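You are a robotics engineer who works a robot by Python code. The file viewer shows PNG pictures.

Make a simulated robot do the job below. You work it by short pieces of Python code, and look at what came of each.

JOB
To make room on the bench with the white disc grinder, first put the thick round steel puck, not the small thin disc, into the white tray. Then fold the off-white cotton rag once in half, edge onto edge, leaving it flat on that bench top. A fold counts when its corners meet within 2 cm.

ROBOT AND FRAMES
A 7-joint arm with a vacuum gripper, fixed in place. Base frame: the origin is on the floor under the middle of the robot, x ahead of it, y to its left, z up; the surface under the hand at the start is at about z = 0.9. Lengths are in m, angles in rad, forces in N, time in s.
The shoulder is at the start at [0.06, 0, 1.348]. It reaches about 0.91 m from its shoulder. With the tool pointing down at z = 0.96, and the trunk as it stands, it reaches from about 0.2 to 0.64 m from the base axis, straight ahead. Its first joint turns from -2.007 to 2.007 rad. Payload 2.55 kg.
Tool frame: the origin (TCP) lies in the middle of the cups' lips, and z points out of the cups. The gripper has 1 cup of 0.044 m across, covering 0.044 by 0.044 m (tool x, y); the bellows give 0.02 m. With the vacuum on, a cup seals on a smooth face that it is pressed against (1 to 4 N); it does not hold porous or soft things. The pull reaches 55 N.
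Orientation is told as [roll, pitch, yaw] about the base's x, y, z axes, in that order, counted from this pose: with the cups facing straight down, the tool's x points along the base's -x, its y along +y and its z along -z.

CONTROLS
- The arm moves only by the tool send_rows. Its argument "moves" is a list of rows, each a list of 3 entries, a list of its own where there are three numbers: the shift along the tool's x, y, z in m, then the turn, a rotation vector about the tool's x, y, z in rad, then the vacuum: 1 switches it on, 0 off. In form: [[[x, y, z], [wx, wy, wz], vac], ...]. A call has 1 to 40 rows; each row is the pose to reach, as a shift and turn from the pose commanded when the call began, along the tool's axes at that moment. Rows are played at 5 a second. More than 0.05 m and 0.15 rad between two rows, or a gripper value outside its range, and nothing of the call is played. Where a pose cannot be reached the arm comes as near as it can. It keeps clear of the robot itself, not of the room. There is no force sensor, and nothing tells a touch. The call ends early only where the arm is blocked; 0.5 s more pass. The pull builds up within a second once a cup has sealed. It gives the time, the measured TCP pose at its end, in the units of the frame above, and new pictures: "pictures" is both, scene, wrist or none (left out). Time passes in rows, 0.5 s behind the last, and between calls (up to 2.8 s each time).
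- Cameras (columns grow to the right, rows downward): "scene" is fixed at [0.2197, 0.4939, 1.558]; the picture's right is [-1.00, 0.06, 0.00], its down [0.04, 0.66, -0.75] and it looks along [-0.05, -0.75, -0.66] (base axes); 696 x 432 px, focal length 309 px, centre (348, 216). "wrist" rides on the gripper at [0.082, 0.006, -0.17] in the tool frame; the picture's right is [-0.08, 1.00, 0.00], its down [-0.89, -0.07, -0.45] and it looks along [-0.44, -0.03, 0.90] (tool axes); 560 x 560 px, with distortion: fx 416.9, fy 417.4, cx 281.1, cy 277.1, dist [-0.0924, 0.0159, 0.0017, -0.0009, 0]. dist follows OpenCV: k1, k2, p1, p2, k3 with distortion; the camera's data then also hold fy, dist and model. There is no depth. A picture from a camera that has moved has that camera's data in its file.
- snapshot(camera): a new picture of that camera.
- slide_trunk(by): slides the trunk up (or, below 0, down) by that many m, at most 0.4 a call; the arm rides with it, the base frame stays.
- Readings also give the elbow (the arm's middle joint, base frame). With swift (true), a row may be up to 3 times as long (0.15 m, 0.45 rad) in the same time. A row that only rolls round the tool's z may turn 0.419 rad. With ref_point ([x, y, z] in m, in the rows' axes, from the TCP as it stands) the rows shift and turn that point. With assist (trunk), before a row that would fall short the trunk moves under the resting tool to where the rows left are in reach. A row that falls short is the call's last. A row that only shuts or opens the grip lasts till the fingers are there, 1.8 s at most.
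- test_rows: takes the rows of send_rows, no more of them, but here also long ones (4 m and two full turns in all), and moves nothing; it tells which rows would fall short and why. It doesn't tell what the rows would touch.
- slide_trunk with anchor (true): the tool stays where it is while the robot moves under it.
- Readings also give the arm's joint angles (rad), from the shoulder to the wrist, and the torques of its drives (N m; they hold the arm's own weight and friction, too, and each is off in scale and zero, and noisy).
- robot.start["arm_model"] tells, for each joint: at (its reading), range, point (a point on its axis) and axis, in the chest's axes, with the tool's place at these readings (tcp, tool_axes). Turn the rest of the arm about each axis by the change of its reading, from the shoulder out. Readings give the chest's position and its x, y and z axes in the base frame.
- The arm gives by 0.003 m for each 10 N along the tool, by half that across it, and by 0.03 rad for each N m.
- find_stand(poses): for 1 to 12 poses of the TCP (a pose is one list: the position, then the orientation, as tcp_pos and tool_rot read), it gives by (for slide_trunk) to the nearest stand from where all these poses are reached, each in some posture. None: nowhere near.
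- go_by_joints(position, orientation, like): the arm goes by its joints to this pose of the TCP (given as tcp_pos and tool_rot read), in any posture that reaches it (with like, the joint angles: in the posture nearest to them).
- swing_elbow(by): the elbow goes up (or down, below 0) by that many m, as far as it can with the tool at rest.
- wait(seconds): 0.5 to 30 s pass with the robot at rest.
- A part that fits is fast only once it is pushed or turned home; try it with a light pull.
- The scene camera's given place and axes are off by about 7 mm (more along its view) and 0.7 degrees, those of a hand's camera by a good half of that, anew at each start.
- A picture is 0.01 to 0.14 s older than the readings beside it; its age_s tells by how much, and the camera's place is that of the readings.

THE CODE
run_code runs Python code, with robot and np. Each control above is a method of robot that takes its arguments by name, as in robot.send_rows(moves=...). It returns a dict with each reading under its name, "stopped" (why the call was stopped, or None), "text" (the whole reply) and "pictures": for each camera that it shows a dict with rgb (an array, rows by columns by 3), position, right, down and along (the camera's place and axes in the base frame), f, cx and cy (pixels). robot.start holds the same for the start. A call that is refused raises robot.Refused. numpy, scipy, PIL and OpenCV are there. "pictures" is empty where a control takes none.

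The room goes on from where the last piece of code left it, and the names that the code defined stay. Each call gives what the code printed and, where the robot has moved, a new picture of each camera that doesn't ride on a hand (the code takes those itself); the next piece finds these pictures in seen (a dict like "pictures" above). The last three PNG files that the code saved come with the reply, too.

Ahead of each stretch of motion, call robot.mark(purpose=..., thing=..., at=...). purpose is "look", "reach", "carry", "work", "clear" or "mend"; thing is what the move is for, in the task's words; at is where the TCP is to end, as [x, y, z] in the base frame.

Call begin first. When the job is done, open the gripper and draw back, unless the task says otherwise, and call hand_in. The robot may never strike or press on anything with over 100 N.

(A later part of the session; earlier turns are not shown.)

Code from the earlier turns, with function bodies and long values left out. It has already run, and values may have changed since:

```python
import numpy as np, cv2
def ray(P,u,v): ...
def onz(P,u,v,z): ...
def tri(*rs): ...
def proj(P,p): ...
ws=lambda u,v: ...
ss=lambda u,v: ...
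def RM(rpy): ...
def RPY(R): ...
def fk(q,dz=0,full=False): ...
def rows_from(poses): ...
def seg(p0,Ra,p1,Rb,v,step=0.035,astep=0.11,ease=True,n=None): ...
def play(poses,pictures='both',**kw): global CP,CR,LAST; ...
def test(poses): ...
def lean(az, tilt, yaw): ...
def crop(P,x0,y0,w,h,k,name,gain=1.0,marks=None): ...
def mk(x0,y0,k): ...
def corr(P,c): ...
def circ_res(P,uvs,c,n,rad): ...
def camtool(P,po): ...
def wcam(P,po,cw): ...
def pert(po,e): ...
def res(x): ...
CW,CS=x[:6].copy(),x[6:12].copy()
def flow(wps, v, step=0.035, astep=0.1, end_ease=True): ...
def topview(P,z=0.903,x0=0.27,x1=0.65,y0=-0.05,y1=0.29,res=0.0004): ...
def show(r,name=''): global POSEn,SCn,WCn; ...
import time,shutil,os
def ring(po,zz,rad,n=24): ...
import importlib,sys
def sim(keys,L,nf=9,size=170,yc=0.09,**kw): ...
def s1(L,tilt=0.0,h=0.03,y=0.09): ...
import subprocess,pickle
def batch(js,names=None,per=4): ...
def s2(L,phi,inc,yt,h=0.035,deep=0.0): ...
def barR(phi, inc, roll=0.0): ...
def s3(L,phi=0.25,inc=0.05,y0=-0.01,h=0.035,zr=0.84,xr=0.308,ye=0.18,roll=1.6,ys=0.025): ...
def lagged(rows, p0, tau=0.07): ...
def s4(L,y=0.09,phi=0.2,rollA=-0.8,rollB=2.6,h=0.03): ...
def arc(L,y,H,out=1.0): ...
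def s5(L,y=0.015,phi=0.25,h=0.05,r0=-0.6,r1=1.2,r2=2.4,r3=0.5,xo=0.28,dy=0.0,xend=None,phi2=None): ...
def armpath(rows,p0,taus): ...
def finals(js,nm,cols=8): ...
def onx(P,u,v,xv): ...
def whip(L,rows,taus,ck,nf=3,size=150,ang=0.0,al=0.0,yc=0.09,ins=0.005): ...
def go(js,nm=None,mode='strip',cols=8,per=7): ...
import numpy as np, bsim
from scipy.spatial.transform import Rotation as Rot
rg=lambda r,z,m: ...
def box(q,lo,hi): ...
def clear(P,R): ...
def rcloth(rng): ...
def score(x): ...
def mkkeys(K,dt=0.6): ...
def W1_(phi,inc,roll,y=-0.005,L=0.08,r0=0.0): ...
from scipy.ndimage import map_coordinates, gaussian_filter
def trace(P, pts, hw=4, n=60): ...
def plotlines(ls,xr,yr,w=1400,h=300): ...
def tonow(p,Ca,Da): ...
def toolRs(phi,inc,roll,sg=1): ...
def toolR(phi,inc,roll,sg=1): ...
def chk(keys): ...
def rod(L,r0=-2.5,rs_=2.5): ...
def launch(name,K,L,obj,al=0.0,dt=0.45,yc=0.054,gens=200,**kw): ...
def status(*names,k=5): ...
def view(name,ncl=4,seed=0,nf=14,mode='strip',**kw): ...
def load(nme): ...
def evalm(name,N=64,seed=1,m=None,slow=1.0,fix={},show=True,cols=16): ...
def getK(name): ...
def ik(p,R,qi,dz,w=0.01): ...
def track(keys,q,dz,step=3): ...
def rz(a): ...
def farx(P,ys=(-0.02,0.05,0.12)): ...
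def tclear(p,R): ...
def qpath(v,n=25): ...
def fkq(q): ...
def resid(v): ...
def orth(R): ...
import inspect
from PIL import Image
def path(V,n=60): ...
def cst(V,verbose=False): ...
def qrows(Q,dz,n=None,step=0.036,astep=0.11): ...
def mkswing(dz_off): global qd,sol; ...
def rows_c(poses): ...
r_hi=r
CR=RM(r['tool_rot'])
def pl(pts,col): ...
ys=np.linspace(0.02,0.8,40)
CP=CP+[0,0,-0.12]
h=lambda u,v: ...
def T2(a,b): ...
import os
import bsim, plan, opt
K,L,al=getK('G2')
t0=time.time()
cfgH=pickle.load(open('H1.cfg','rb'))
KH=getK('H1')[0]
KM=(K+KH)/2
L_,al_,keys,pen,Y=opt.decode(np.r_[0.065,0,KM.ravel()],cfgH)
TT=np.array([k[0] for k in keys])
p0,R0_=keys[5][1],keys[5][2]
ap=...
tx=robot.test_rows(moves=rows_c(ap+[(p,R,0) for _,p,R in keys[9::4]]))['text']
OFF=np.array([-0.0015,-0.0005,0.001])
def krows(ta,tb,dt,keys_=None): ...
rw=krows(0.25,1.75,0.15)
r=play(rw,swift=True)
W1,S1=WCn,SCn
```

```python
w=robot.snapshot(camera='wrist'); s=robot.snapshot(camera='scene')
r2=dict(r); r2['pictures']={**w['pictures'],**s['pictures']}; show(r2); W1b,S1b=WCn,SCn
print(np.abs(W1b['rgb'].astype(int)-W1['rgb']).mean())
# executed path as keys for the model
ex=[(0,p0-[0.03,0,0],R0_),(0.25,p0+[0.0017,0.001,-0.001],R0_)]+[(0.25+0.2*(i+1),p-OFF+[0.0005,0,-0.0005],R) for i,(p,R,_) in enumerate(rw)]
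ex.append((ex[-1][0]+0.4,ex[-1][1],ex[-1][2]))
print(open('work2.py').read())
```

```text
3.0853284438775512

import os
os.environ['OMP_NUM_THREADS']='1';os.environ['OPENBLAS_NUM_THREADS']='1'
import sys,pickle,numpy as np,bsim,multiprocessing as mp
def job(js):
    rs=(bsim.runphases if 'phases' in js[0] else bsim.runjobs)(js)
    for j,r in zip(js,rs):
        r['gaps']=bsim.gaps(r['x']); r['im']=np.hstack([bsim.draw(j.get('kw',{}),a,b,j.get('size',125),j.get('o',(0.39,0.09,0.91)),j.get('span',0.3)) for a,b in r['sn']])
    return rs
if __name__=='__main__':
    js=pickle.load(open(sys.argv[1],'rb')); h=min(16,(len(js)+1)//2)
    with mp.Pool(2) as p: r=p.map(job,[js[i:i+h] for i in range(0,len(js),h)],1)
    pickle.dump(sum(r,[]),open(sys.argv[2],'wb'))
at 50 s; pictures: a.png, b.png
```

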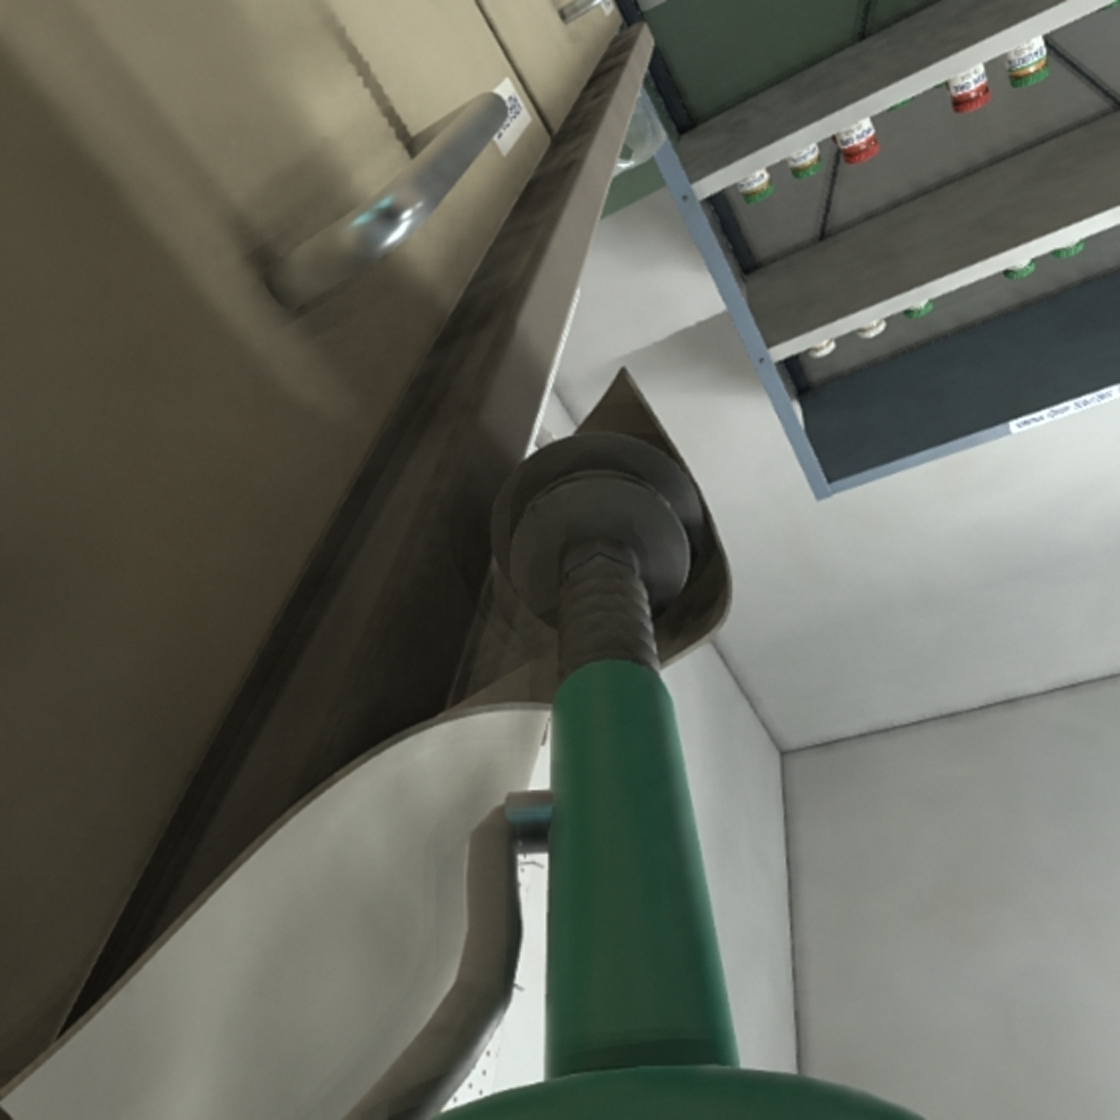

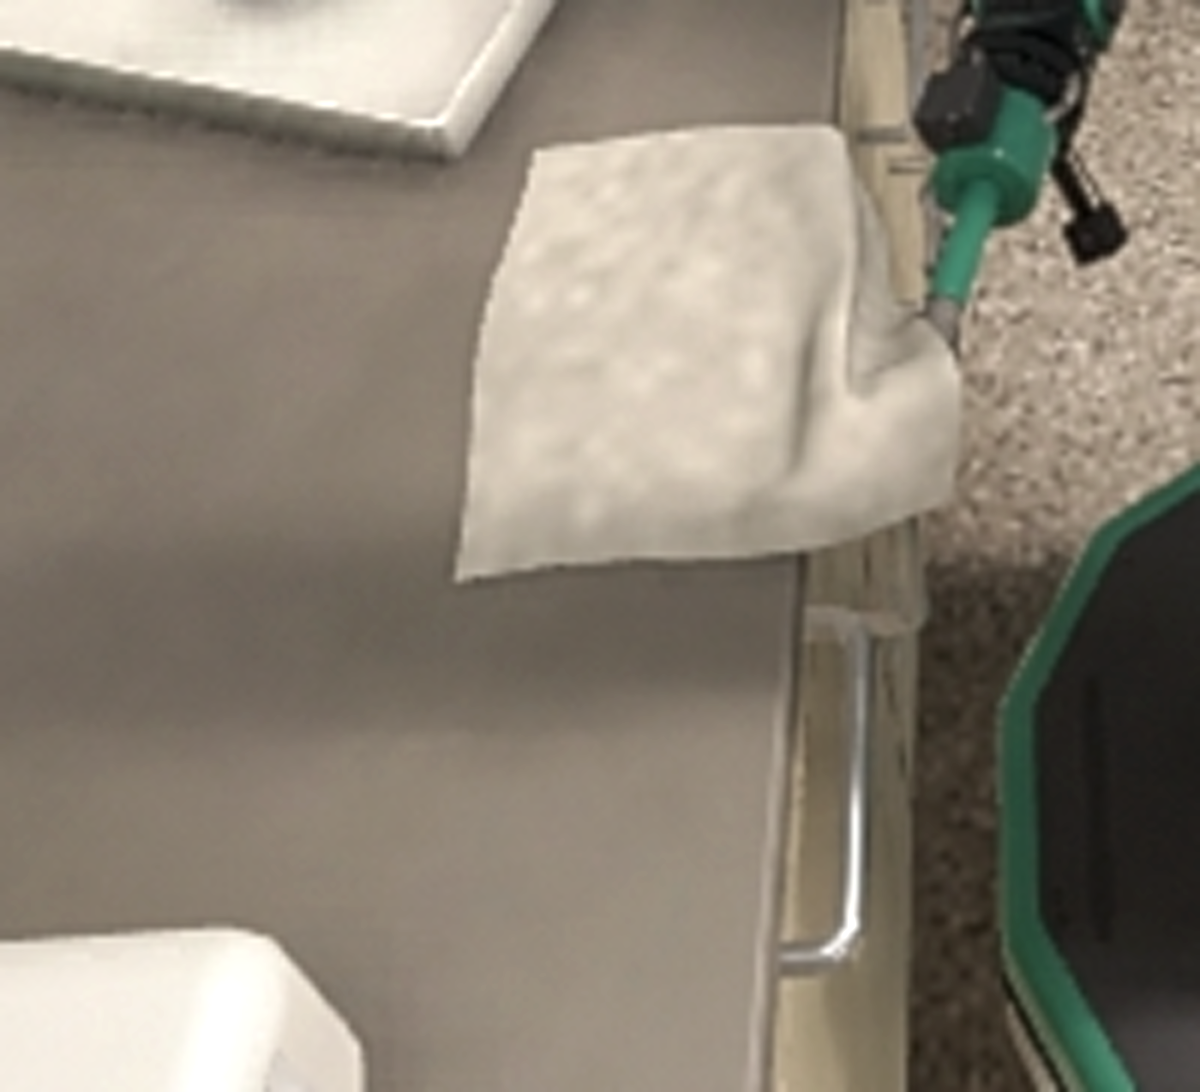

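```python
def projN(P,X):
    q=(np.asarray(X).reshape(-1,3)-P['position'])@np.array([P['right'],P['down'],P['along']]).T; z=np.maximum(q[:,2],0.01); x,y=q[:,0]/z,q[:,1]/z
    if 'dist' in P:
        k1,k2,p1,p2,_=P['dist']; r2=np.minimum(x*x+y*y,1.5); f=1+k1*r2+k2*r2*r2; x,y=x*f+2*p1*x*y+p2*(r2+2*x*x),y*f+p1*(r2+2*y*y)+2*p2*x*y
    return np.c_[P['cx']+P['f']*x,P['cy']+P.get('fy',P['f'])*y]
sx=lambda u,v:((u+.5)/6-.5+160,(v+.5)/6-.5+250)
def dens(c,k=8):
    u=np.linspace(0,len(c)-1,(len(c)-1)*k+1); return np.c_[[np.interp(u,np.arange(len(c)),c[:,i]) for i in range(3)]].T
def rdist(P,uv,C):
    out=[]
    for u,v in uv:
        o,d=ray(P,u,v); out.append(np.linalg.norm(np.cross(C-o,d),axis=1).min())
    return np.array(out)
hemW=[h(*p) for p in [(680,450),(720,540),(731,600),(715,630),(660,667),(545,705),(480,705),(400,735),(300,795),(150,945),(10,1085)]]
def feat1(x):
    return np.r_[rdist(W1b,[h(624,368)],x[0,-1:])*1.5,rdist(W1b,hemW,dens(x[0])),rdist(S1b,[sx(457,582)],x[-1,-1:]),rdist(S1b,[sx(533,152)],x[-1,:1]),rdist(S1b,[sx(640,560),sx(800,552),sx(900,525),sx(948,503)],dens(x[:,-1]))]
def rcl2(rng):
    k=opt.rcloth(rng); k.update(n=int(rng.choice([9,10,11,11,11,12,13,14])),flip=bool(rng.random()<0.25),c=rng.uniform(0.009,0.024),mub=rng.uniform(0.3,1.1),mut=rng.uniform(0.8,2.0),shear=float(rng.choice([1,1,0.2,0.03,0.005]))); return k
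def sim(js):
    pickle.dump(js,open('jobs.pkl','wb')); o=subprocess.run([sys.executable,'work2.py','jobs.pkl','res.pkl'],capture_output=True,text=True)
    if o.returncode: print(o.stderr[-1500:])
    return pickle.load(open('res.pkl','rb'))
def ovl(P,x,x0,y0,w_,h_,k):
    im=cv2.resize(P['rgb'][y0:y0+h_,x0:x0+w_],None,fx=k,fy=k,interpolation=cv2.INTER_CUBIC); n=len(x)
    uv=((projN(P,x)-[x0,y0]+.5)*k-.5).reshape(n,n,2).astype(np.int32)
    for i in range(n):
        cv2.polylines(im,[uv[i]],False,(255,0,0) if i==0 else (0,90,255),1); cv2.polylines(im,[np.ascontiguousarray(uv[:,i])],False,(0,200,0) if i in(0,n-1) else (0,90,255),1)
    return im
rng=np.random.default_rng(21); t0=time.time(); js=[]
for i in range(320):
    jit=opt.rj(rng)*[0.7,0.6,0.7,0.7]; js.append(dict(L=0.065+jit[3],al=rng.normal(0,0.01),yc=0.054,keys=[(t,p+jit[:3],R) for t,p,R in ex],kw=rcl2(rng),nf=3,sig=14,jit=jit))
rs=sim(js); print(time.time()-t0)
FE=np.array([feat1(r_['sn'][-2][0]) for r_ in rs]); er=np.sqrt((FE**2).mean(1)); o=np.argsort(er)
for i in o[:24]: print(round(er[i]*1e3,1),{k:round(float(v),3) for k,v in js[i]['kw'].items() if k not in('parts','seed')},js[i]['kw']['parts'][:2,:2].ravel(),(js[i]['jit']*1e3).round(1))
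ims=[np.hstack([ovl(W1b,rs[i]['sn'][-2][0],0,160,400,400,1.25),ovl(S1b,rs[i]['sn'][-2][0],228,258,100,100,5)]) for i in o[:4]]
Image.fromarray(np.vstack([np.hstack(ims[:2]),np.hstack(ims[2:])])).save('a.png'); JS1,RS1,ER1=js,rs,er
```

```text
171.242018699646
2.4 {'n': 13.0, 'flip': 0.0, 'c': 0.017, 'rad': 0.002, 'mub': 0.843, 'mut': 0.933, 'mus': 0.726, 'muc': 0.696, 'damp': 7.488, 'shear': 1.0} [ 0.022 -0.008  0.018 -0.016] [-0.5 -2.8  0.3  2.2]
2.4 {'n': 12.0, 'flip': 0.0, 'c': 0.017, 'rad': 0.001, 'mub': 0.624, 'mut': 1.888, 'mus': 0.898, 'muc': 0.837, 'damp': 6.066, 'shear': 0.2} [ 0.022 -0.014  0.018 -0.016] [-1.3 -1.6 -0.6  0.9]
2.5 {'n': 14.0, 'flip': 0.0, 'c': 0.023, 'rad': 0.001, 'mub': 0.909, 'mut': 1.651, 'mus': 0.992, 'muc': 0.594, 'damp': 9.83, 'shear': 0.03} [ 0.022 -0.007  0.012 -0.016] [0.8 0.4 0.4 3.8]
2.6 {'n': 12.0, 'flip': 0.0, 'c': 0.016, 'rad': 0.002, 'mub': 0.642, 'mut': 1.569, 'mus': 0.636, 'muc': 0.429, 'damp': 9.386, 'shear': 0.2} [ 0.022 -0.007  0.012 -0.016] [ 0.1 -0.1  1.6  1.3]
2.7 {'n': 13.0, 'flip': 0.0, 'c': 0.021, 'rad': 0.002, 'mub': 0.664, 'mut': 1.286, 'mus': 0.703, 'muc': 0.862, 'damp': 9.952, 'shear': 0.03} [ 0.022 -0.014  0.018 -0.016] [-1.2 -1.2  0.2  1. ]
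2.7 {'n': 10.0, 'flip': 0.0, 'c': 0.018, 'rad': 0.002, 'mub': 0.405, 'mut': 1.069, 'mus': 0.79, 'muc': 0.519, 'damp': 9.233, 'shear': 1.0} [ 0.022 -0.014  0.018 -0.016] [-0.1  1.  -1.4 -0.5]
2.8 {'n': 10.0, 'flip': 0.0, 'c': 0.019, 'rad': 0.002, 'mub': 0.545, 'mut': 1.266, 'mus': 1.13, 'muc': 0.884, 'damp': 3.672, 'shear': 0.2} [ 0.022 -0.014  0.018 -0.016] [-0.4  0.2 -2.1  0.8]
2.9 {'n': 13.0, 'flip': 0.0, 'c': 0.019, 'rad': 0.002, 'mub': 0.479, 'mut': 1.317, 'mus': 0.69, 'muc': 0.661, 'damp': 4.461, 'shear': 0.03} [ 0.022 -0.008  0.018 -0.016] [ 0.2 -1.9  0.7  0.9]
2.9 {'n': 10.0, 'flip': 0.0, 'c': 0.022, 'rad': 0.001, 'mub': 0.571, 'mut': 1.82, 'mus': 0.627, 'muc': 0.657, 'damp': 7.786, 'shear': 1.0} [ 0.022 -0.008  0.018 -0.016] [-0.9 -0.9 -1.2  1.6]
3.0 {'n': 13.0, 'flip': 0.0, 'c': 0.024, 'rad': 0.001, 'mub': 0.594, 'mut': 1.151, 'mus': 0.778, 'muc': 0.715, 'damp': 5.524, 'shear': 0.03} [ 0.022 -0.007  0.012 -0.016] [0.5 0.5 0.4 2.9]
3.0 {'n': 9.0, 'flip': 0.0, 'c': 0.016, 'rad': 0.001, 'mub': 0.754, 'mut': 1.675, 'mus': 0.93, 'muc': 0.763, 'damp': 7.475, 'shear': 1.0} [ 0.022 -0.008  0.018 -0.016] [ 0.6 -0.3  1.5  3.2]
3.1 {'n': 11.0, 'flip': 0.0, 'c': 0.019, 'rad': 0.002, 'mub': 0.825, 'mut': 1.732, 'mus': 0.704, 'muc': 0.661, 'damp': 4.643, 'shear': 0.03} [ 0.022 -0.014  0.018 -0.016] [ 0.3 -0.6  0.4  1.1]
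3.2 {'n': 14.0, 'flip': 0.0, 'c': 0.016, 'rad': 0.001, 'mub': 0.618, 'mut': 1.422, 'mus': 0.933, 'muc': 0.573, 'damp': 4.107, 'shear': 1.0} [ 0.022 -0.014  0.018 -0.016] [-0.2  1.   2.1 -0.5]
3.2 {'n': 10.0, 'flip': 0.0, 'c': 0.021, 'rad': 0.001, 'mub': 0.539, 'mut': 1.579, 'mus': 0.641, 'muc': 0.694, 'damp': 2.226, 'shear': 0.2} [ 0.022 -0.008  0.018 -0.016] [-0.1 -1.5  1.1  0.6]
3.2 {'n': 10.0, 'flip': 0.0, 'c': 0.016, 'rad': 0.002, 'mub': 0.459, 'mut': 1.438, 'mus': 1.184, 'muc': 0.427, 'damp': 4.944, 'shear': 1.0} [ 0.022 -0.014  0.018 -0.016] [ 0.   1.  -0.2 -0.2]
3.3 {'n': 13.0, 'flip': 0.0, 'c': 0.016, 'rad': 0.001, 'mub': 1.077, 'mut': 1.314, 'mus': 0.985, 'muc': 0.63, 'damp': 8.922, 'shear': 0.03} [ 0.022 -0.014  0.018 -0.016] [-0.2 -1.2  1.9 -0.9]
3.3 {'n': 13.0, 'flip': 0.0, 'c': 0.02, 'rad': 0.001, 'mub': 0.829, 'mut': 1.619, 'mus': 0.618, 'muc': 0.736, 'damp': 2.798, 'shear': 0.2} [ 0.022 -0.014  0.018 -0.016] [ 1.  -1.5 -0.4 -0.6]
3.3 {'n': 9.0, 'flip': 1.0, 'c': 0.018, 'rad': 0.002, 'mub': 0.605, 'mut': 1.889, 'mus': 1.013, 'muc': 0.599, 'damp': 2.933, 'shear': 0.2} [ 0.022 -0.007  0.012 -0.016] [ 1.2 -2.9 -0.1  1.8]
3.3 {'n': 11.0, 'flip': 0.0, 'c': 0.021, 'rad': 0.001, 'mub': 0.726, 'mut': 1.372, 'mus': 1.042, 'muc': 0.467, 'damp': 3.526, 'shear': 1.0} [ 0.022 -0.007  0.012 -0.016] [-0.5  1.7 -0.2  1.9]
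3.3 {'n': 12.0, 'flip': 0.0, 'c': 0.018, 'rad': 0.001, 'mub': 0.716, 'mut': 1.689, 'mus': 1.154, 'muc': 0.843, 'damp': 2.608, 'shear': 1.0} [ 0.022 -0.008  0.018 -0.016] [-0.4 -1.6 -0.   0.8]
3.3 {'n': 14.0, 'flip': 0.0, 'c': 0.019, 'rad': 0.001, 'mub': 0.741, 'mut': 0.864, 'mus': 0.952, 'muc': 0.457, 'damp': 9.385, 'shear': 0.005} [ 0.022 -0.007  0.012 -0.016] [-0.3 -2.8  2.2  1.1]
3.4 {'n': 13.0, 'flip': 0.0, 'c': 0.017, 'rad': 0.001, 'mub': 0.905, 'mut': 1.371, 'mus': 0.838, 'muc': 0.859, 'damp': 9.81, 'shear': 0.2} [ 0.022 -0.008  0.018 -0.016] [-1.  -1.6 -0.4  1.4]
3.4 {'n': 10.0, 'flip': 0.0, 'c': 0.019, 'rad': 0.002, 'mub': 0.498, 'mut': 1.607, 'mus': 0.652, 'muc': 0.771, 'damp': 7.323, 'shear': 1.0} [ 0.022 -0.014  0.018 -0.016] [-0.8  1.6  0.5 -0.2]
3.4 {'n': 10.0, 'flip': 0.0, 'c': 0.022, 'rad': 0.001, 'mub': 0.383, 'mut': 1.3, 'mus': 1.089, 'muc': 0.467, 'damp': 5.953, 'shear': 1.0} [ 0.022 -0.008  0.018 -0.016] [-0.1  0.7 -0.6  0.2]
at 50 s; pictures: a.png
```

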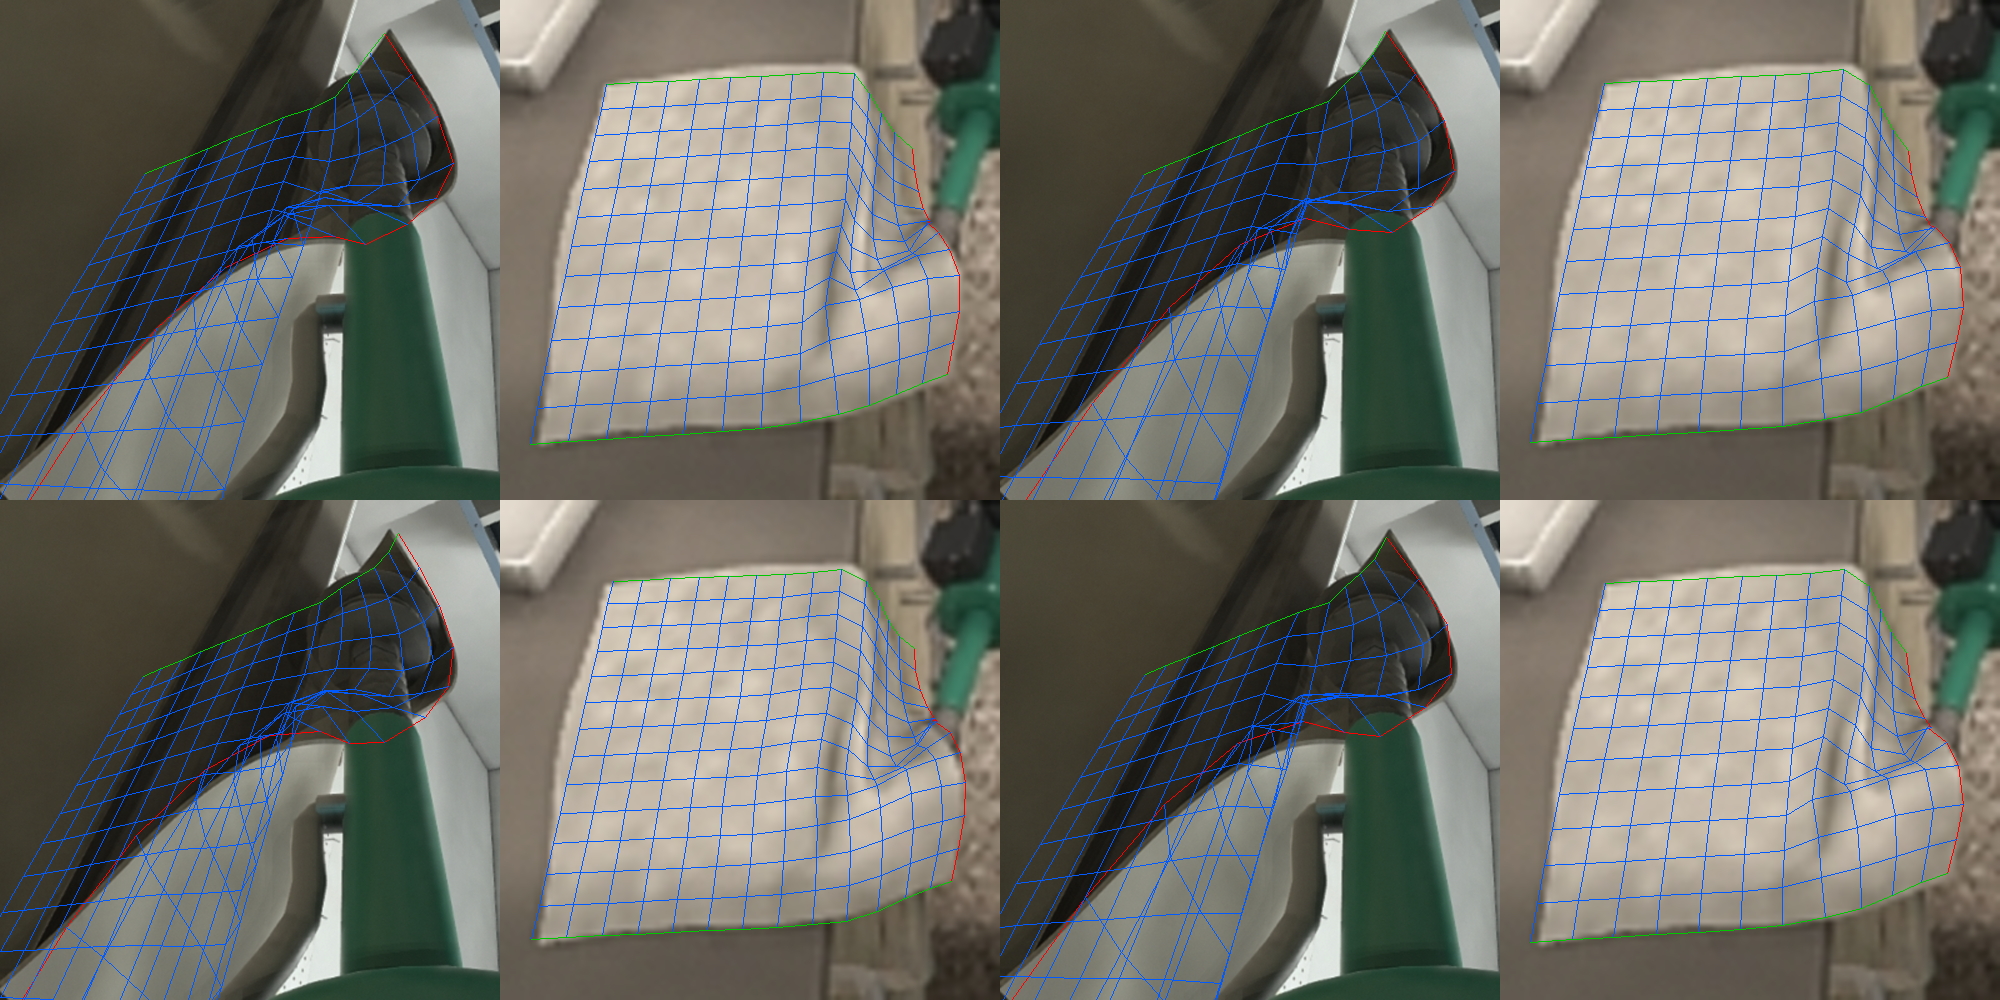

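```python
ENS=[dict(kw=JS1[i]['kw'],x=RS1[i]['sn'][-2][0],jit=JS1[i]['jit'][:3]) for i in np.argsort(ER1)[:40] if not JS1[i]['kw']['flip'] and JS1[i]['kw']['n']>=10][:32]
print(len(ENS),np.sort(ER1)[40])
i0=int(np.argmin(np.abs(TT-1.75)))
def rest(slow): return [((t-1.75)*slow+0.1,p,R) for t,p,R in keys[i0:]]
for slow,nme in ((1.0,'b.png'),(1.33,'a.png')):
    ks=[(0,)+keys[i0][1:]]+rest(slow)
    js=[dict(x=e['x'],kw=e['kw'],keys=[(t,p+e['jit'],R) for t,p,R in ks],nf=12,sig=14,o=(0.38,0.055,0.9),size=120) for e in ENS]
    rs=go(js,[(f"n{e['kw']['n']} c{e['kw']['c']*1e3:.0f} s{e['kw']['shear']}",f"b{e['kw']['mub']:.1f} t{e['kw']['mut']:.1f}") for e in ENS],mode='final',cols=16)
    sc_=np.array([opt.score(r_['x']) for r_ in rs]); print(slow,sc_.mean(),sc_)
    if nme=='b.png': Image.open('a.png').save('b.png')
```

```text
32 0.0036544309750356488
s 28
1.0 0.03533121436972746 [0.005 0.027 0.085 0.037 0.038 0.029 0.029 0.049 0.029 0.037 0.046 0.021 0.03  0.029 0.075 0.009 0.003 0.025 0.088 0.011 0.029 0.029 0.006 0.089 0.048 0.044
 0.046 0.021 0.024 0.029 0.005 0.057]
s 34
1.33 0.03530203400127433 [0.005 0.028 0.084 0.073 0.036 0.029 0.029 0.044 0.03  0.036 0.047 0.021 0.03  0.029 0.048 0.014 0.003 0.027 0.088 0.016 0.029 0.029 0.006 0.092 0.047 0.044
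 0.041 0.02  0.025 0.029 0.005 0.044]
at 50 s; pictures: b.png, a.png
```

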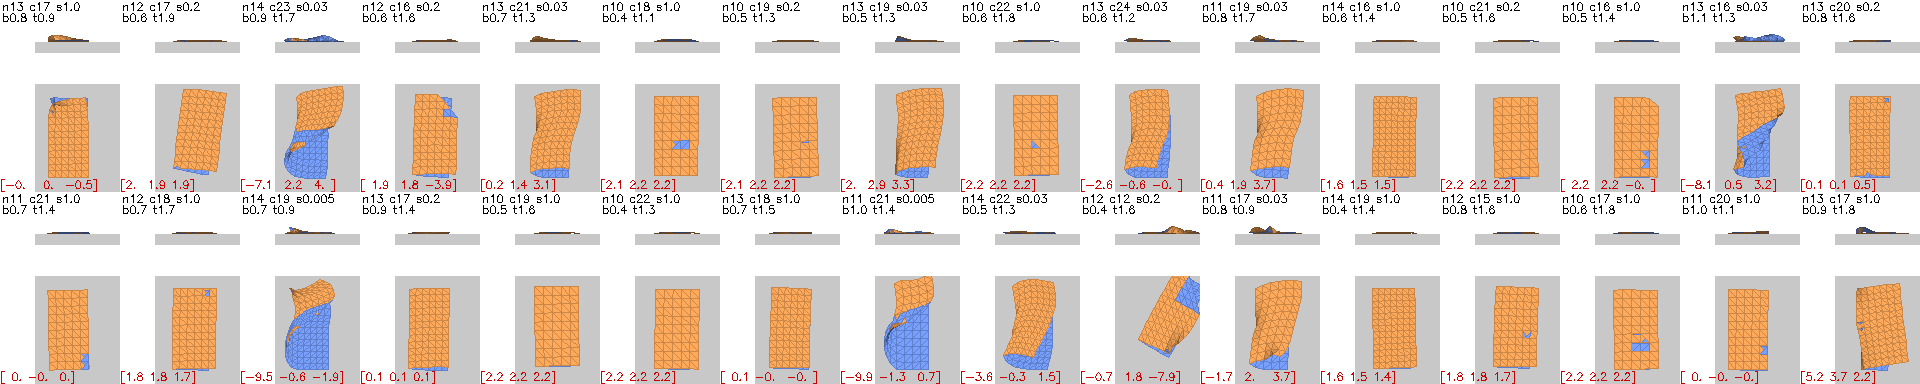

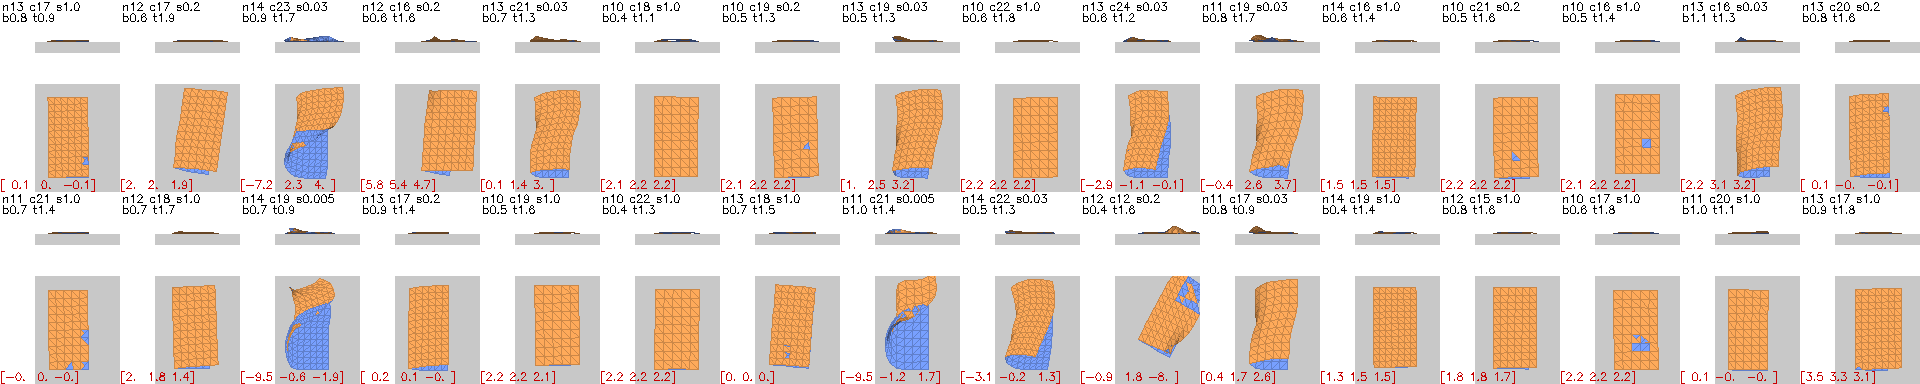

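```python
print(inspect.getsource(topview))
S0=corr(robot.start['pictures']['scene'],CS)
Sb=corr(r_hi['pictures']['scene'],CS)
a=topview(S0,z=0.902,x0=0.33,x1=0.65,y0=-0.05,y1=0.27,res=0.0005)
b=topview(Sb,z=0.902,x0=0.22,x1=0.54,y0=-0.1,y1=0.22,res=0.0005)
c=topview(S1b,z=0.902,x0=0.22,x1=0.54,y0=-0.1,y1=0.22,res=0.0005)
Image.fromarray(np.hstack([a,b,c])).save('a.png')
ys=np.arange(-0.035,0.146,0.015); print(np.array(farx(Sb,ys))*1e3); print(np.array(farx(S1b,ys))*1e3)
for sh in (1,0.2,0.03,0.005):
    for i in [i for i in np.argsort(ER1) if JS1[i]['kw']['shear']==sh][:4]:
        x0_,x1_=RS1[i]['sn'][0][0],RS1[i]['sn'][-2][0]; print(sh,round(JS1[i]['kw']['mub'],2),((x1_-x0_)[-1,:,0]*1e3).round(1))
```

```text
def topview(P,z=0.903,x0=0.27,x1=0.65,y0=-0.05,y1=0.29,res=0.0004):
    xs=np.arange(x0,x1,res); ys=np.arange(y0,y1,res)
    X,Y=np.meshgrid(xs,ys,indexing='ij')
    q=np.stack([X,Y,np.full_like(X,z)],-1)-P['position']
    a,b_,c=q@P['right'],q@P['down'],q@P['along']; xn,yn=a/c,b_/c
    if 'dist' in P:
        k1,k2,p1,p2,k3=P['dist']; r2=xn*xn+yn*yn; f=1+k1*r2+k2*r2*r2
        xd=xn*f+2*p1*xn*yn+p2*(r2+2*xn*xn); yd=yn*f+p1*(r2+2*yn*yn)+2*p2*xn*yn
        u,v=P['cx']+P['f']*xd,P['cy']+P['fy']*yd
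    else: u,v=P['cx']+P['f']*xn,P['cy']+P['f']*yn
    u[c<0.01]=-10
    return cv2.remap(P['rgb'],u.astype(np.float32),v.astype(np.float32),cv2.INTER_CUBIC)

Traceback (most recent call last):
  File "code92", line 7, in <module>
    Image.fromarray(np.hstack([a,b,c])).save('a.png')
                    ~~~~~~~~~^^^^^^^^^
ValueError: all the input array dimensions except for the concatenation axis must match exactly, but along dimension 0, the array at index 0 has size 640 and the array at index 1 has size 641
at 50 s; pictures: none, as the robot has not moved
```

```python
Image.fromarray(np.hstack([a[:640,:640],b[:640,:640],c[:640,:640]])).save('a.png')
ys=np.arange(-0.035,0.146,0.015); print(np.array(farx(Sb,ys))*1e3); print(np.array(farx(S1b,ys))*1e3)
for sh in (1,0.2,0.03,0.005):
    for i in [i for i in np.argsort(ER1) if JS1[i]['kw']['shear']==sh][:4]:
        x0_,x1_=RS1[i]['sn'][0][0],RS1[i]['sn'][-2][0]; print(sh,round(JS1[i]['kw']['mub'],2),((x1_-x0_)[-1,:,0]*1e3).round(1))
```

```text
[451.  451.6 453.6 455.8 458.  458.6 458.2 457.4 456.  453.6 452.4 451.4 450.6]
[451.2 451.4 452.6 454.2 456.2 456.4 456.  455.  452.4 450.4 448.2 447.  445.6]
1 0.84 [ 0.   0.1  0.  -0.   0.1 -0.  -0.1  0.1  0.1 -0.   0.   0.  -0. ]
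1 0.4 [-2.3 -1.9 -1.9 -1.6 -1.4 -1.  -1.1 -0.8 -0.9 -0.9]
1 0.57 [ 0.1  0.   0.  -0.   0.   0.2 -0.   0.1 -0.  -0.4]
1 0.75 [-0.  -0.1 -0.1 -0.1 -0.1 -0.4 -0.5 -0.7 -1.1]
0.2 0.62 [ 0.  -0.  -0.1 -0.  -0.2 -0.1 -0.  -0.2 -0.6 -0.9 -1.1 -1.5]
0.2 0.64 [-0.   0.  -0.1 -0.1 -0.  -0.1 -0.3 -0.1 -0.3 -0.4 -0.8 -1.1]
0.2 0.54 [-0.  -0.  -0.1  0.1 -0.2 -0.   0.1  0.   0.  -0.2]
0.2 0.54 [ 0.   0.1  0.1  0.   0.  -0.   0.  -0.3 -0.8 -1.2]
0.03 0.91 [ 0.  -0.1 -0.  -0.1 -0.  -0.1 -0.  -0.   0.   0.1 -0.  -0.  -0.1 -0.1]
0.03 0.66 [ 0.1  0.1  0.1 -0.   0.   0.   0.   0.1  0.   0.  -0.   0.1 -0.1]
0.03 0.48 [ 0.1  0.   0.   0.1 -0.   0.  -0.1  0.1  0.1 -0.3 -0.1 -0.  -0.4]
0.03 0.59 [ 0.1  0.   0.1  0.   0.   0.1  0.1  0.7  0.9  0.5 -0.  -0.  -0.1]
0.005 0.74 [ 0.   0.  -0.  -0.   0.  -0.  -0.   0.1  0.   0.   0.  -0.  -0.  -0.1]
0.005 0.96 [ 0.1  0.   0.   0.   0.  -0.   0.1  0.1 -0.   0.  -0.1]
0.005 0.93 [-0.   0.   0.   0.   0.   0.   0.   0.1  0.   0.   0.  -0. ]
0.005 0.64 [-0.  -0.1 -0.3 -0.1 -0.2 -0.1 -1.4 -1.1 -1.1]
at 50 s; pictures: a.png
```

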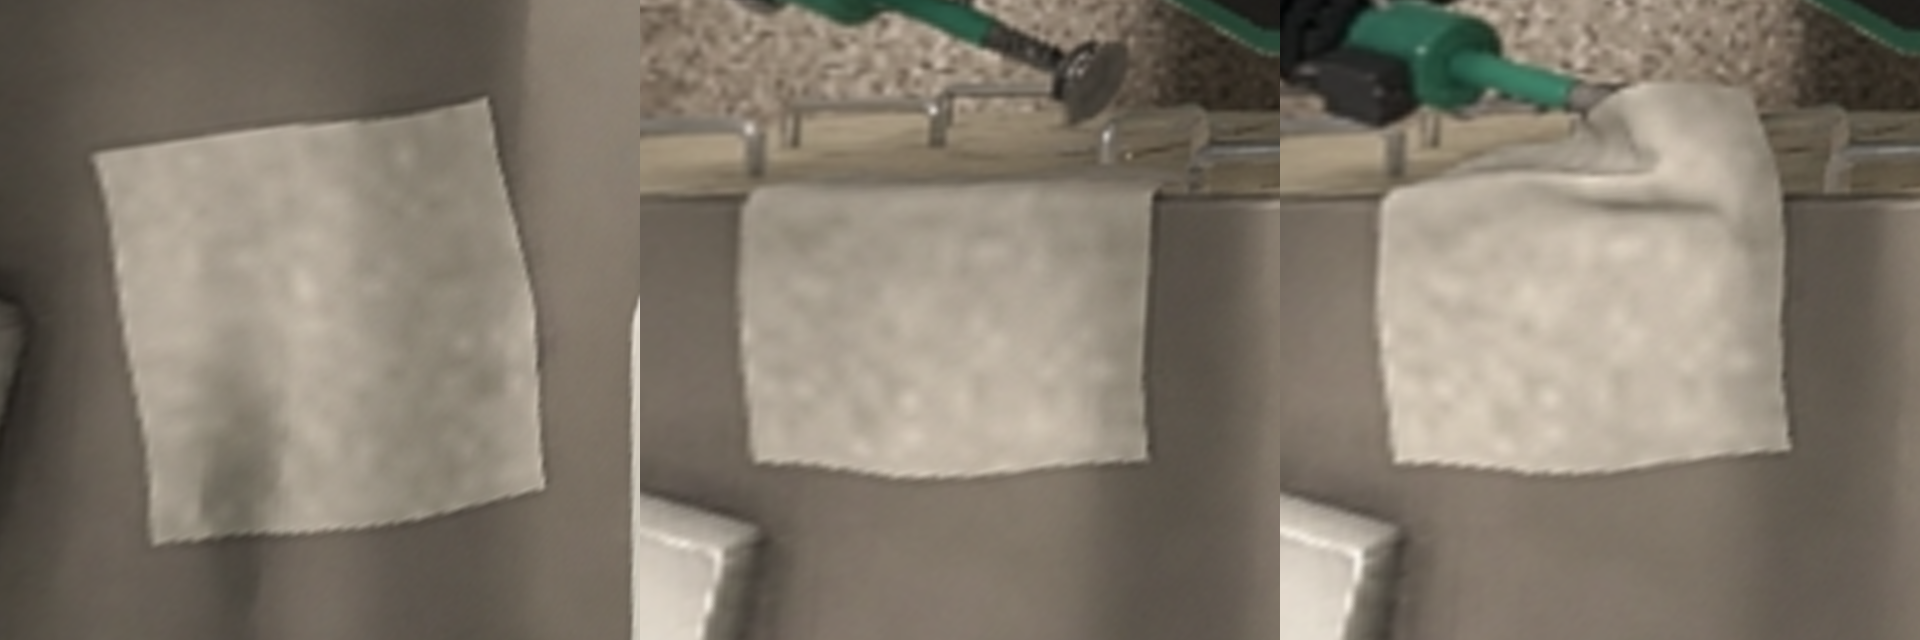

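```python
from scipy.ndimage import map_coordinates
g=gaussian_filter(a[:640,:640].astype(float).mean(2),1.5)
# corners (col,row) in the start view -> hem/far, -y/+y of now
C={(0,1):np.array([95,155.]),(0,0):np.array([153,545.]),(1,0):np.array([544,488.]),(1,1):np.array([488,98.])}
def edge(A,B,inward):
    out=[]; d=(B-A)/np.linalg.norm(B-A); nrm=np.array([-d[1],d[0]]); nrm*=np.sign(nrm@inward)
    for t in np.linspace(0,1,13):
        if t in(0,1): out.append(A+(B-A)*t); continue
        s_=np.arange(-25,25,0.25); pr=sum(map_coordinates(g,((A+(B-A)*t+d*k)[None]+s_[:,None]*nrm)[:,::-1].T,order=1) for k in range(-5,6)); out.append(A+(B-A)*t+nrm*s_[np.gradient(pr).argmax()])
    return np.array(out)
cen=sum(C.values())/4
E={nm_:edge(C[a_],C[b_],cen-(C[a_]+C[b_])/2) for nm_,a_,b_ in [('hem',(0,0),(0,1)),('far',(1,0),(1,1)),('ym',(0,0),(1,0)),('yp',(0,1),(1,1))]}
ex_=(C[1,0]-C[0,0]+C[1,1]-C[0,1]); ex_/=np.linalg.norm(ex_); ey_=np.array([ex_[1],-ex_[0]])
E={k:np.c_[(v-cen)@ex_,(v-cen)@ey_]*0.0005+0.099 for k,v in E.items()}
for k,v in E.items(): print(k,(v.T*1e3).round(1))
pickle.dump(E,open('outline.pkl','wb'))
s=open('bsim.py').read()
if 'outline.pkl' not in s:
    s=s.replace("X=np.stack([I.ravel()*l,J.ravel()*l,np.zeros(N)],1); T=[]","""X=np.stack([I.ravel()*l,J.ravel()*l,np.zeros(N)],1); T=[]
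    import pickle; O=pickle.load(open('outline.pkl','rb')); u,v=I.ravel()[:,None]/(n-1),J.ravel()[:,None]/(n-1); ip=lambda k,t:np.stack([np.interp(t[:,0],np.linspace(0,1,13),O[k][:,i]) for i in range(2)],1)
    X[:,:2]=(1-u)*ip('hem',v)+u*ip('far',v)+(1-v)*ip('ym',u)+v*ip('yp',u)-((1-u)*(1-v)*O['hem'][0]+(1-u)*v*O['hem'][-1]+u*(1-v)*O['far'][0]+u*v*O['far'][-1])""")
    s=s.replace("far=np.nonzero(s.X[:,0]>0.19)[0]","far=np.nonzero(s.X[:,0]>0.188)[0]").replace("Q[np.abs(Q)<1e-6]=0","Q[np.abs(Q)<1e-9]=0")
    open('bsim.py','w').write(s)
for m_ in ('bsim','plan','opt'): sys.modules.pop(m_,None)
import bsim, plan, opt
print(bsim.mesh(11,False)[1].reshape(11,11,3)[5,:,:2].T*1e3)
```

```text
hem [[  0.3   0.6   3.3   4.    3.1   2.    1.5   1.    1.2   2.1   1.9   0.6  -0.3]
 [  0.4  16.9  33.3  49.7  66.2  82.6  99.  115.4 131.9 148.3 164.7 181.1 197.6]]
far [[197.9 198.9 200.3 202.1 203.5 205.1 205.4 203.9 202.8 200.6 199.  198.7 198.2]
 [  0.5  16.9  33.3  49.7  66.2  82.6  99.  115.4 131.8 148.2 164.7 181.1 197.5]]
ym [[  0.3  16.8  33.2  49.7  66.1  82.6  99.1 115.5 132.  148.5 164.9 181.4 197.9]
 [  0.4   0.7  -0.2  -1.2  -3.   -4.3  -5.3  -5.9  -5.8  -4.5  -2.9  -1.1   0.5]]
yp [[ -0.3  16.2  32.7  49.3  65.8  82.4  98.9 115.5 132.  148.6 165.1 181.7 198.2]
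 [197.6 198.8 198.8 198.9 199.  198.8 198.7 196.7 196.1 194.6 195.1 196.4 197.5]]
[[ 99.074 100.159 102.295 103.18  103.516 103.439 102.399 101.76  100.808  99.793  98.928]
 [ -5.286  15.109  35.506  55.899  76.29   96.683 117.079 137.476 157.874 178.267 198.661]]
at 50 s; pictures: none, as the robot has not moved
```

```python
s=open('bsim.py').read()
if 'warp' not in s:
    s=s.replace("def mesh(n,flip):","def mesh(n,flip,warp=1):").replace("if (n,flip) in _M: return _M[n,flip]","if (n,flip,warp) in _M: return _M[n,flip,warp]").replace("_M[n,flip]=(l,X,T,Ed,sp.csr_matrix(Q*9.81/l**2)); return _M[n,flip]","_M[n,flip,warp]=(l,X,T,Ed,sp.csr_matrix(Q*9.81/l**2)); return _M[n,flip,warp]")
    s=s.replace("    X[:,:2]=(1-u)*ip","    X0=X.copy(); X[:,:2]=(1-u)*ip").replace("u*v*O['far'][-1])","u*v*O['far'][-1]); X=X0+warp*(X-X0)").replace("ms=[mesh(c['n'],c['flip']) for c in cf]","ms=[mesh(c['n'],c['flip'],c['warp']) for c in cf]").replace("DEF=dict(","DEF=dict(warp=1,")
    open('bsim.py','w').write(s)
for m_ in ('bsim','plan','opt'): sys.modules.pop(m_,None)
import bsim, plan, opt
def rcl3(rng):
    k=opt.rcloth(rng); k.update(n=int(rng.choice([9,10,11,11,12,13,13,14,15])),flip=bool(rng.random()<0.12),c=rng.uniform(0.013,0.026),mub=rng.uniform(0.25,0.8),mut=rng.uniform(0.8,2.0),shear=float(rng.choice([1,1,0.3])),warp=float(rng.choice([1,1,1,0.5]))); return k
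def feat1b(x,x0):
    d=x[-1,[0,-1]]-x0[-1,[0,-1]]
    return np.r_[feat1(x),(d[:,0]-[0.0002,-0.005])*1.5,(d[:,1].mean()-0.0015)]
rng=np.random.default_rng(22); t0=time.time(); js=[]
for i in range(960):
    jit=opt.rj(rng)*[0.8,0.6,0.8,0.8]; js.append(dict(L=0.066+jit[3],al=rng.normal(0,0.008),yc=0.054,keys=[(t,p+jit[:3],R) for t,p,R in ex],kw=rcl3(rng),nf=3,sig=14,jit=jit))
rs=sim(js); print(time.time()-t0)
FE=np.array([feat1b(r_['sn'][-2][0],r_['sn'][0][0]) for r_ in rs]); er=np.sqrt((FE**2).mean(1)); er[~np.isfinite(er)]=1; o=np.argsort(er)
for i in o[:32]: print(round(er[i]*1e3,1),{k:round(float(v),3) for k,v in js[i]['kw'].items() if k not in('parts','seed','muc','damp','mus')},(js[i]['jit']*1e3).round(1),(FE[i,-3:]*1e3).round(1))
ims=[np.hstack([ovl(W1b,rs[i]['sn'][-2][0],0,160,400,400,1.25),ovl(S1b,rs[i]['sn'][-2][0],228,258,100,100,5)]) for i in o[:4]]
Image.fromarray(np.vstack([np.hstack(ims[:2]),np.hstack(ims[2:])])).save('a.png'); JS1,RS1,ER1=js,rs,er
```

```text
543.0351662635803
1.7 {'n': 13.0, 'flip': 0.0, 'c': 0.016, 'rad': 0.001, 'mub': 0.314, 'mut': 1.011, 'shear': 0.3, 'warp': 1.0} [0.8 0.8 0.5 1.5] [-1.2 -1.3 -0.7]
1.9 {'n': 14.0, 'flip': 0.0, 'c': 0.018, 'rad': 0.001, 'mub': 0.447, 'mut': 1.708, 'shear': 0.3, 'warp': 0.5} [ 1.2 -0.2  0.5  0.3] [-0.2  0.6 -1.2]
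1.9 {'n': 13.0, 'flip': 0.0, 'c': 0.016, 'rad': 0.002, 'mub': 0.342, 'mut': 1.151, 'shear': 1.0, 'warp': 0.5} [ 0.1  1.   0.4 -0.7] [-1.8  1.6 -0.9]
2.0 {'n': 13.0, 'flip': 0.0, 'c': 0.018, 'rad': 0.001, 'mub': 0.349, 'mut': 1.955, 'shear': 1.0, 'warp': 0.5} [-1.2 -0.9 -1.  -0.6] [-0.8  1.8 -0.8]
2.1 {'n': 14.0, 'flip': 0.0, 'c': 0.016, 'rad': 0.001, 'mub': 0.321, 'mut': 1.719, 'shear': 0.3, 'warp': 1.0} [-0.3  0.1  0.3 -1.1] [-0.3 -0.5 -1. ]
2.2 {'n': 13.0, 'flip': 0.0, 'c': 0.017, 'rad': 0.002, 'mub': 0.447, 'mut': 1.383, 'shear': 0.3, 'warp': 1.0} [ 0.3 -0.8  1.1  1. ] [-0.1  2.5 -1.3]
2.2 {'n': 15.0, 'flip': 0.0, 'c': 0.017, 'rad': 0.001, 'mub': 0.607, 'mut': 1.787, 'shear': 1.0, 'warp': 1.0} [-0.1 -1.   0.6  1.6] [-0.3  6.  -1.4]
2.2 {'n': 13.0, 'flip': 0.0, 'c': 0.017, 'rad': 0.001, 'mub': 0.461, 'mut': 1.559, 'shear': 0.3, 'warp': 0.5} [-0.3 -2.3 -0.4 -0.3] [-0.3  4.4 -1.6]
2.2 {'n': 13.0, 'flip': 0.0, 'c': 0.015, 'rad': 0.001, 'mub': 0.48, 'mut': 1.684, 'shear': 1.0, 'warp': 1.0} [-0.9 -0.9  0.  -0.9] [-0.5  3.2 -1.3]
2.2 {'n': 13.0, 'flip': 0.0, 'c': 0.02, 'rad': 0.001, 'mub': 0.308, 'mut': 1.478, 'shear': 0.3, 'warp': 1.0} [-0.2 -2.3 -0.6  1.1] [-0.8 -4.1  0.3]
2.3 {'n': 13.0, 'flip': 0.0, 'c': 0.018, 'rad': 0.002, 'mub': 0.414, 'mut': 1.896, 'shear': 0.3, 'warp': 0.5} [ 0.2 -2.5 -1.4  0.6] [-0.2  3.9 -1.3]
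2.3 {'n': 14.0, 'flip': 0.0, 'c': 0.016, 'rad': 0.001, 'mub': 0.4, 'mut': 1.96, 'shear': 1.0, 'warp': 1.0} [ 0.3 -0.4  1.1  0.1] [-0.3  4.1 -1.1]
2.3 {'n': 12.0, 'flip': 0.0, 'c': 0.017, 'rad': 0.002, 'mub': 0.465, 'mut': 1.68, 'shear': 1.0, 'warp': 1.0} [-0.3  0.3 -0.1  0.4] [-0.4  3.6 -1.1]
2.3 {'n': 14.0, 'flip': 0.0, 'c': 0.018, 'rad': 0.001, 'mub': 0.54, 'mut': 1.021, 'shear': 0.3, 'warp': 1.0} [ 0.2 -0.1  1.6  1.4] [-0.2  4.7 -1.3]
2.3 {'n': 13.0, 'flip': 0.0, 'c': 0.016, 'rad': 0.002, 'mub': 0.527, 'mut': 1.885, 'shear': 0.3, 'warp': 1.0} [ 0.  -0.7 -0.3 -0.4] [-0.2  4.9 -1.5]
2.3 {'n': 15.0, 'flip': 0.0, 'c': 0.015, 'rad': 0.002, 'mub': 0.534, 'mut': 1.436, 'shear': 1.0, 'warp': 1.0} [-1.3  1.6 -0.3  1.9] [-0.4  4.8 -1.3]
2.3 {'n': 13.0, 'flip': 0.0, 'c': 0.015, 'rad': 0.002, 'mub': 0.427, 'mut': 1.666, 'shear': 0.3, 'warp': 1.0} [-0.3 -0.7 -0.7 -3.5] [-6.  -1.9 -1.5]
2.3 {'n': 13.0, 'flip': 0.0, 'c': 0.017, 'rad': 0.002, 'mub': 0.394, 'mut': 1.304, 'shear': 0.3, 'warp': 1.0} [-0.1  0.6  0.1  3. ] [-0.1  3.  -1.3]
2.4 {'n': 14.0, 'flip': 0.0, 'c': 0.015, 'rad': 0.001, 'mub': 0.563, 'mut': 1.939, 'shear': 0.3, 'warp': 0.5} [0.4 1.5 1.8 1.4] [-0.5  4.9 -1.4]
2.4 {'n': 13.0, 'flip': 0.0, 'c': 0.018, 'rad': 0.001, 'mub': 0.344, 'mut': 1.662, 'shear': 0.3, 'warp': 1.0} [ 0.2 -4.  -1.5 -0.7] [-2.9 -3.3 -1. ]
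2.4 {'n': 13.0, 'flip': 0.0, 'c': 0.018, 'rad': 0.002, 'mub': 0.366, 'mut': 1.329, 'shear': 1.0, 'warp': 0.5} [ 0.  -0.3 -1.  -0.7] [-1.1  3.2 -1.1]
2.4 {'n': 13.0, 'flip': 0.0, 'c': 0.017, 'rad': 0.001, 'mub': 0.476, 'mut': 1.248, 'shear': 1.0, 'warp': 1.0} [0.4 1.  0.  0.1] [ 0.1  4.6 -1.2]
2.4 {'n': 13.0, 'flip': 0.0, 'c': 0.019, 'rad': 0.001, 'mub': 0.423, 'mut': 1.59, 'shear': 1.0, 'warp': 1.0} [ 0.1 -4.2 -1.1  3.7] [-0.1  3.1 -1.1]
2.4 {'n': 14.0, 'flip': 0.0, 'c': 0.014, 'rad': 0.002, 'mub': 0.33, 'mut': 1.976, 'shear': 1.0, 'warp': 1.0} [ 0.7 -0.5 -0.2  0.5] [-0.8  0.9 -0.4]
2.4 {'n': 14.0, 'flip': 0.0, 'c': 0.015, 'rad': 0.001, 'mub': 0.43, 'mut': 1.599, 'shear': 1.0, 'warp': 0.5} [ 0.2 -1.1  1.5  1.5] [-0.3  1.1 -0.7]
2.4 {'n': 15.0, 'flip': 0.0, 'c': 0.015, 'rad': 0.002, 'mub': 0.493, 'mut': 1.345, 'shear': 0.3, 'warp': 1.0} [-0.7 -1.4 -1.8  3.9] [-0.2  4.4 -1.5]
2.5 {'n': 11.0, 'flip': 0.0, 'c': 0.018, 'rad': 0.001, 'mub': 0.418, 'mut': 1.757, 'shear': 0.3, 'warp': 1.0} [0.3 0.8 0.2 0.7] [-0.4  3.6 -1.3]
2.5 {'n': 13.0, 'flip': 0.0, 'c': 0.018, 'rad': 0.001, 'mub': 0.798, 'mut': 1.994, 'shear': 1.0, 'warp': 0.5} [-0.3  0.7  0.7  2.6] [-0.2  7.4 -1.5]
2.5 {'n': 10.0, 'flip': 0.0, 'c': 0.017, 'rad': 0.002, 'mub': 0.418, 'mut': 1.21, 'shear': 1.0, 'warp': 1.0} [ 0.3  0.5  0.6 -0.8] [-3.9  1.2 -1.3]
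2.5 {'n': 13.0, 'flip': 0.0, 'c': 0.018, 'rad': 0.002, 'mub': 0.451, 'mut': 1.635, 'shear': 0.3, 'warp': 0.5} [-0.4  1.9  0.5  0.7] [-0.1  4.3 -1.3]
2.5 {'n': 14.0, 'flip': 0.0, 'c': 0.019, 'rad': 0.002, 'mub': 0.409, 'mut': 1.507, 'shear': 0.3, 'warp': 1.0} [-0.8 -0.8  1.   0.7] [-0.3 -0.1 -0.9]
2.5 {'n': 13.0, 'flip': 0.0, 'c': 0.016, 'rad': 0.002, 'mub': 0.553, 'mut': 1.928, 'shear': 1.0, 'warp': 0.5} [-1.1 -1.8  0.8  2.8] [-0.3  6.2 -1.3]
at 50 s; pictures: a.png
```

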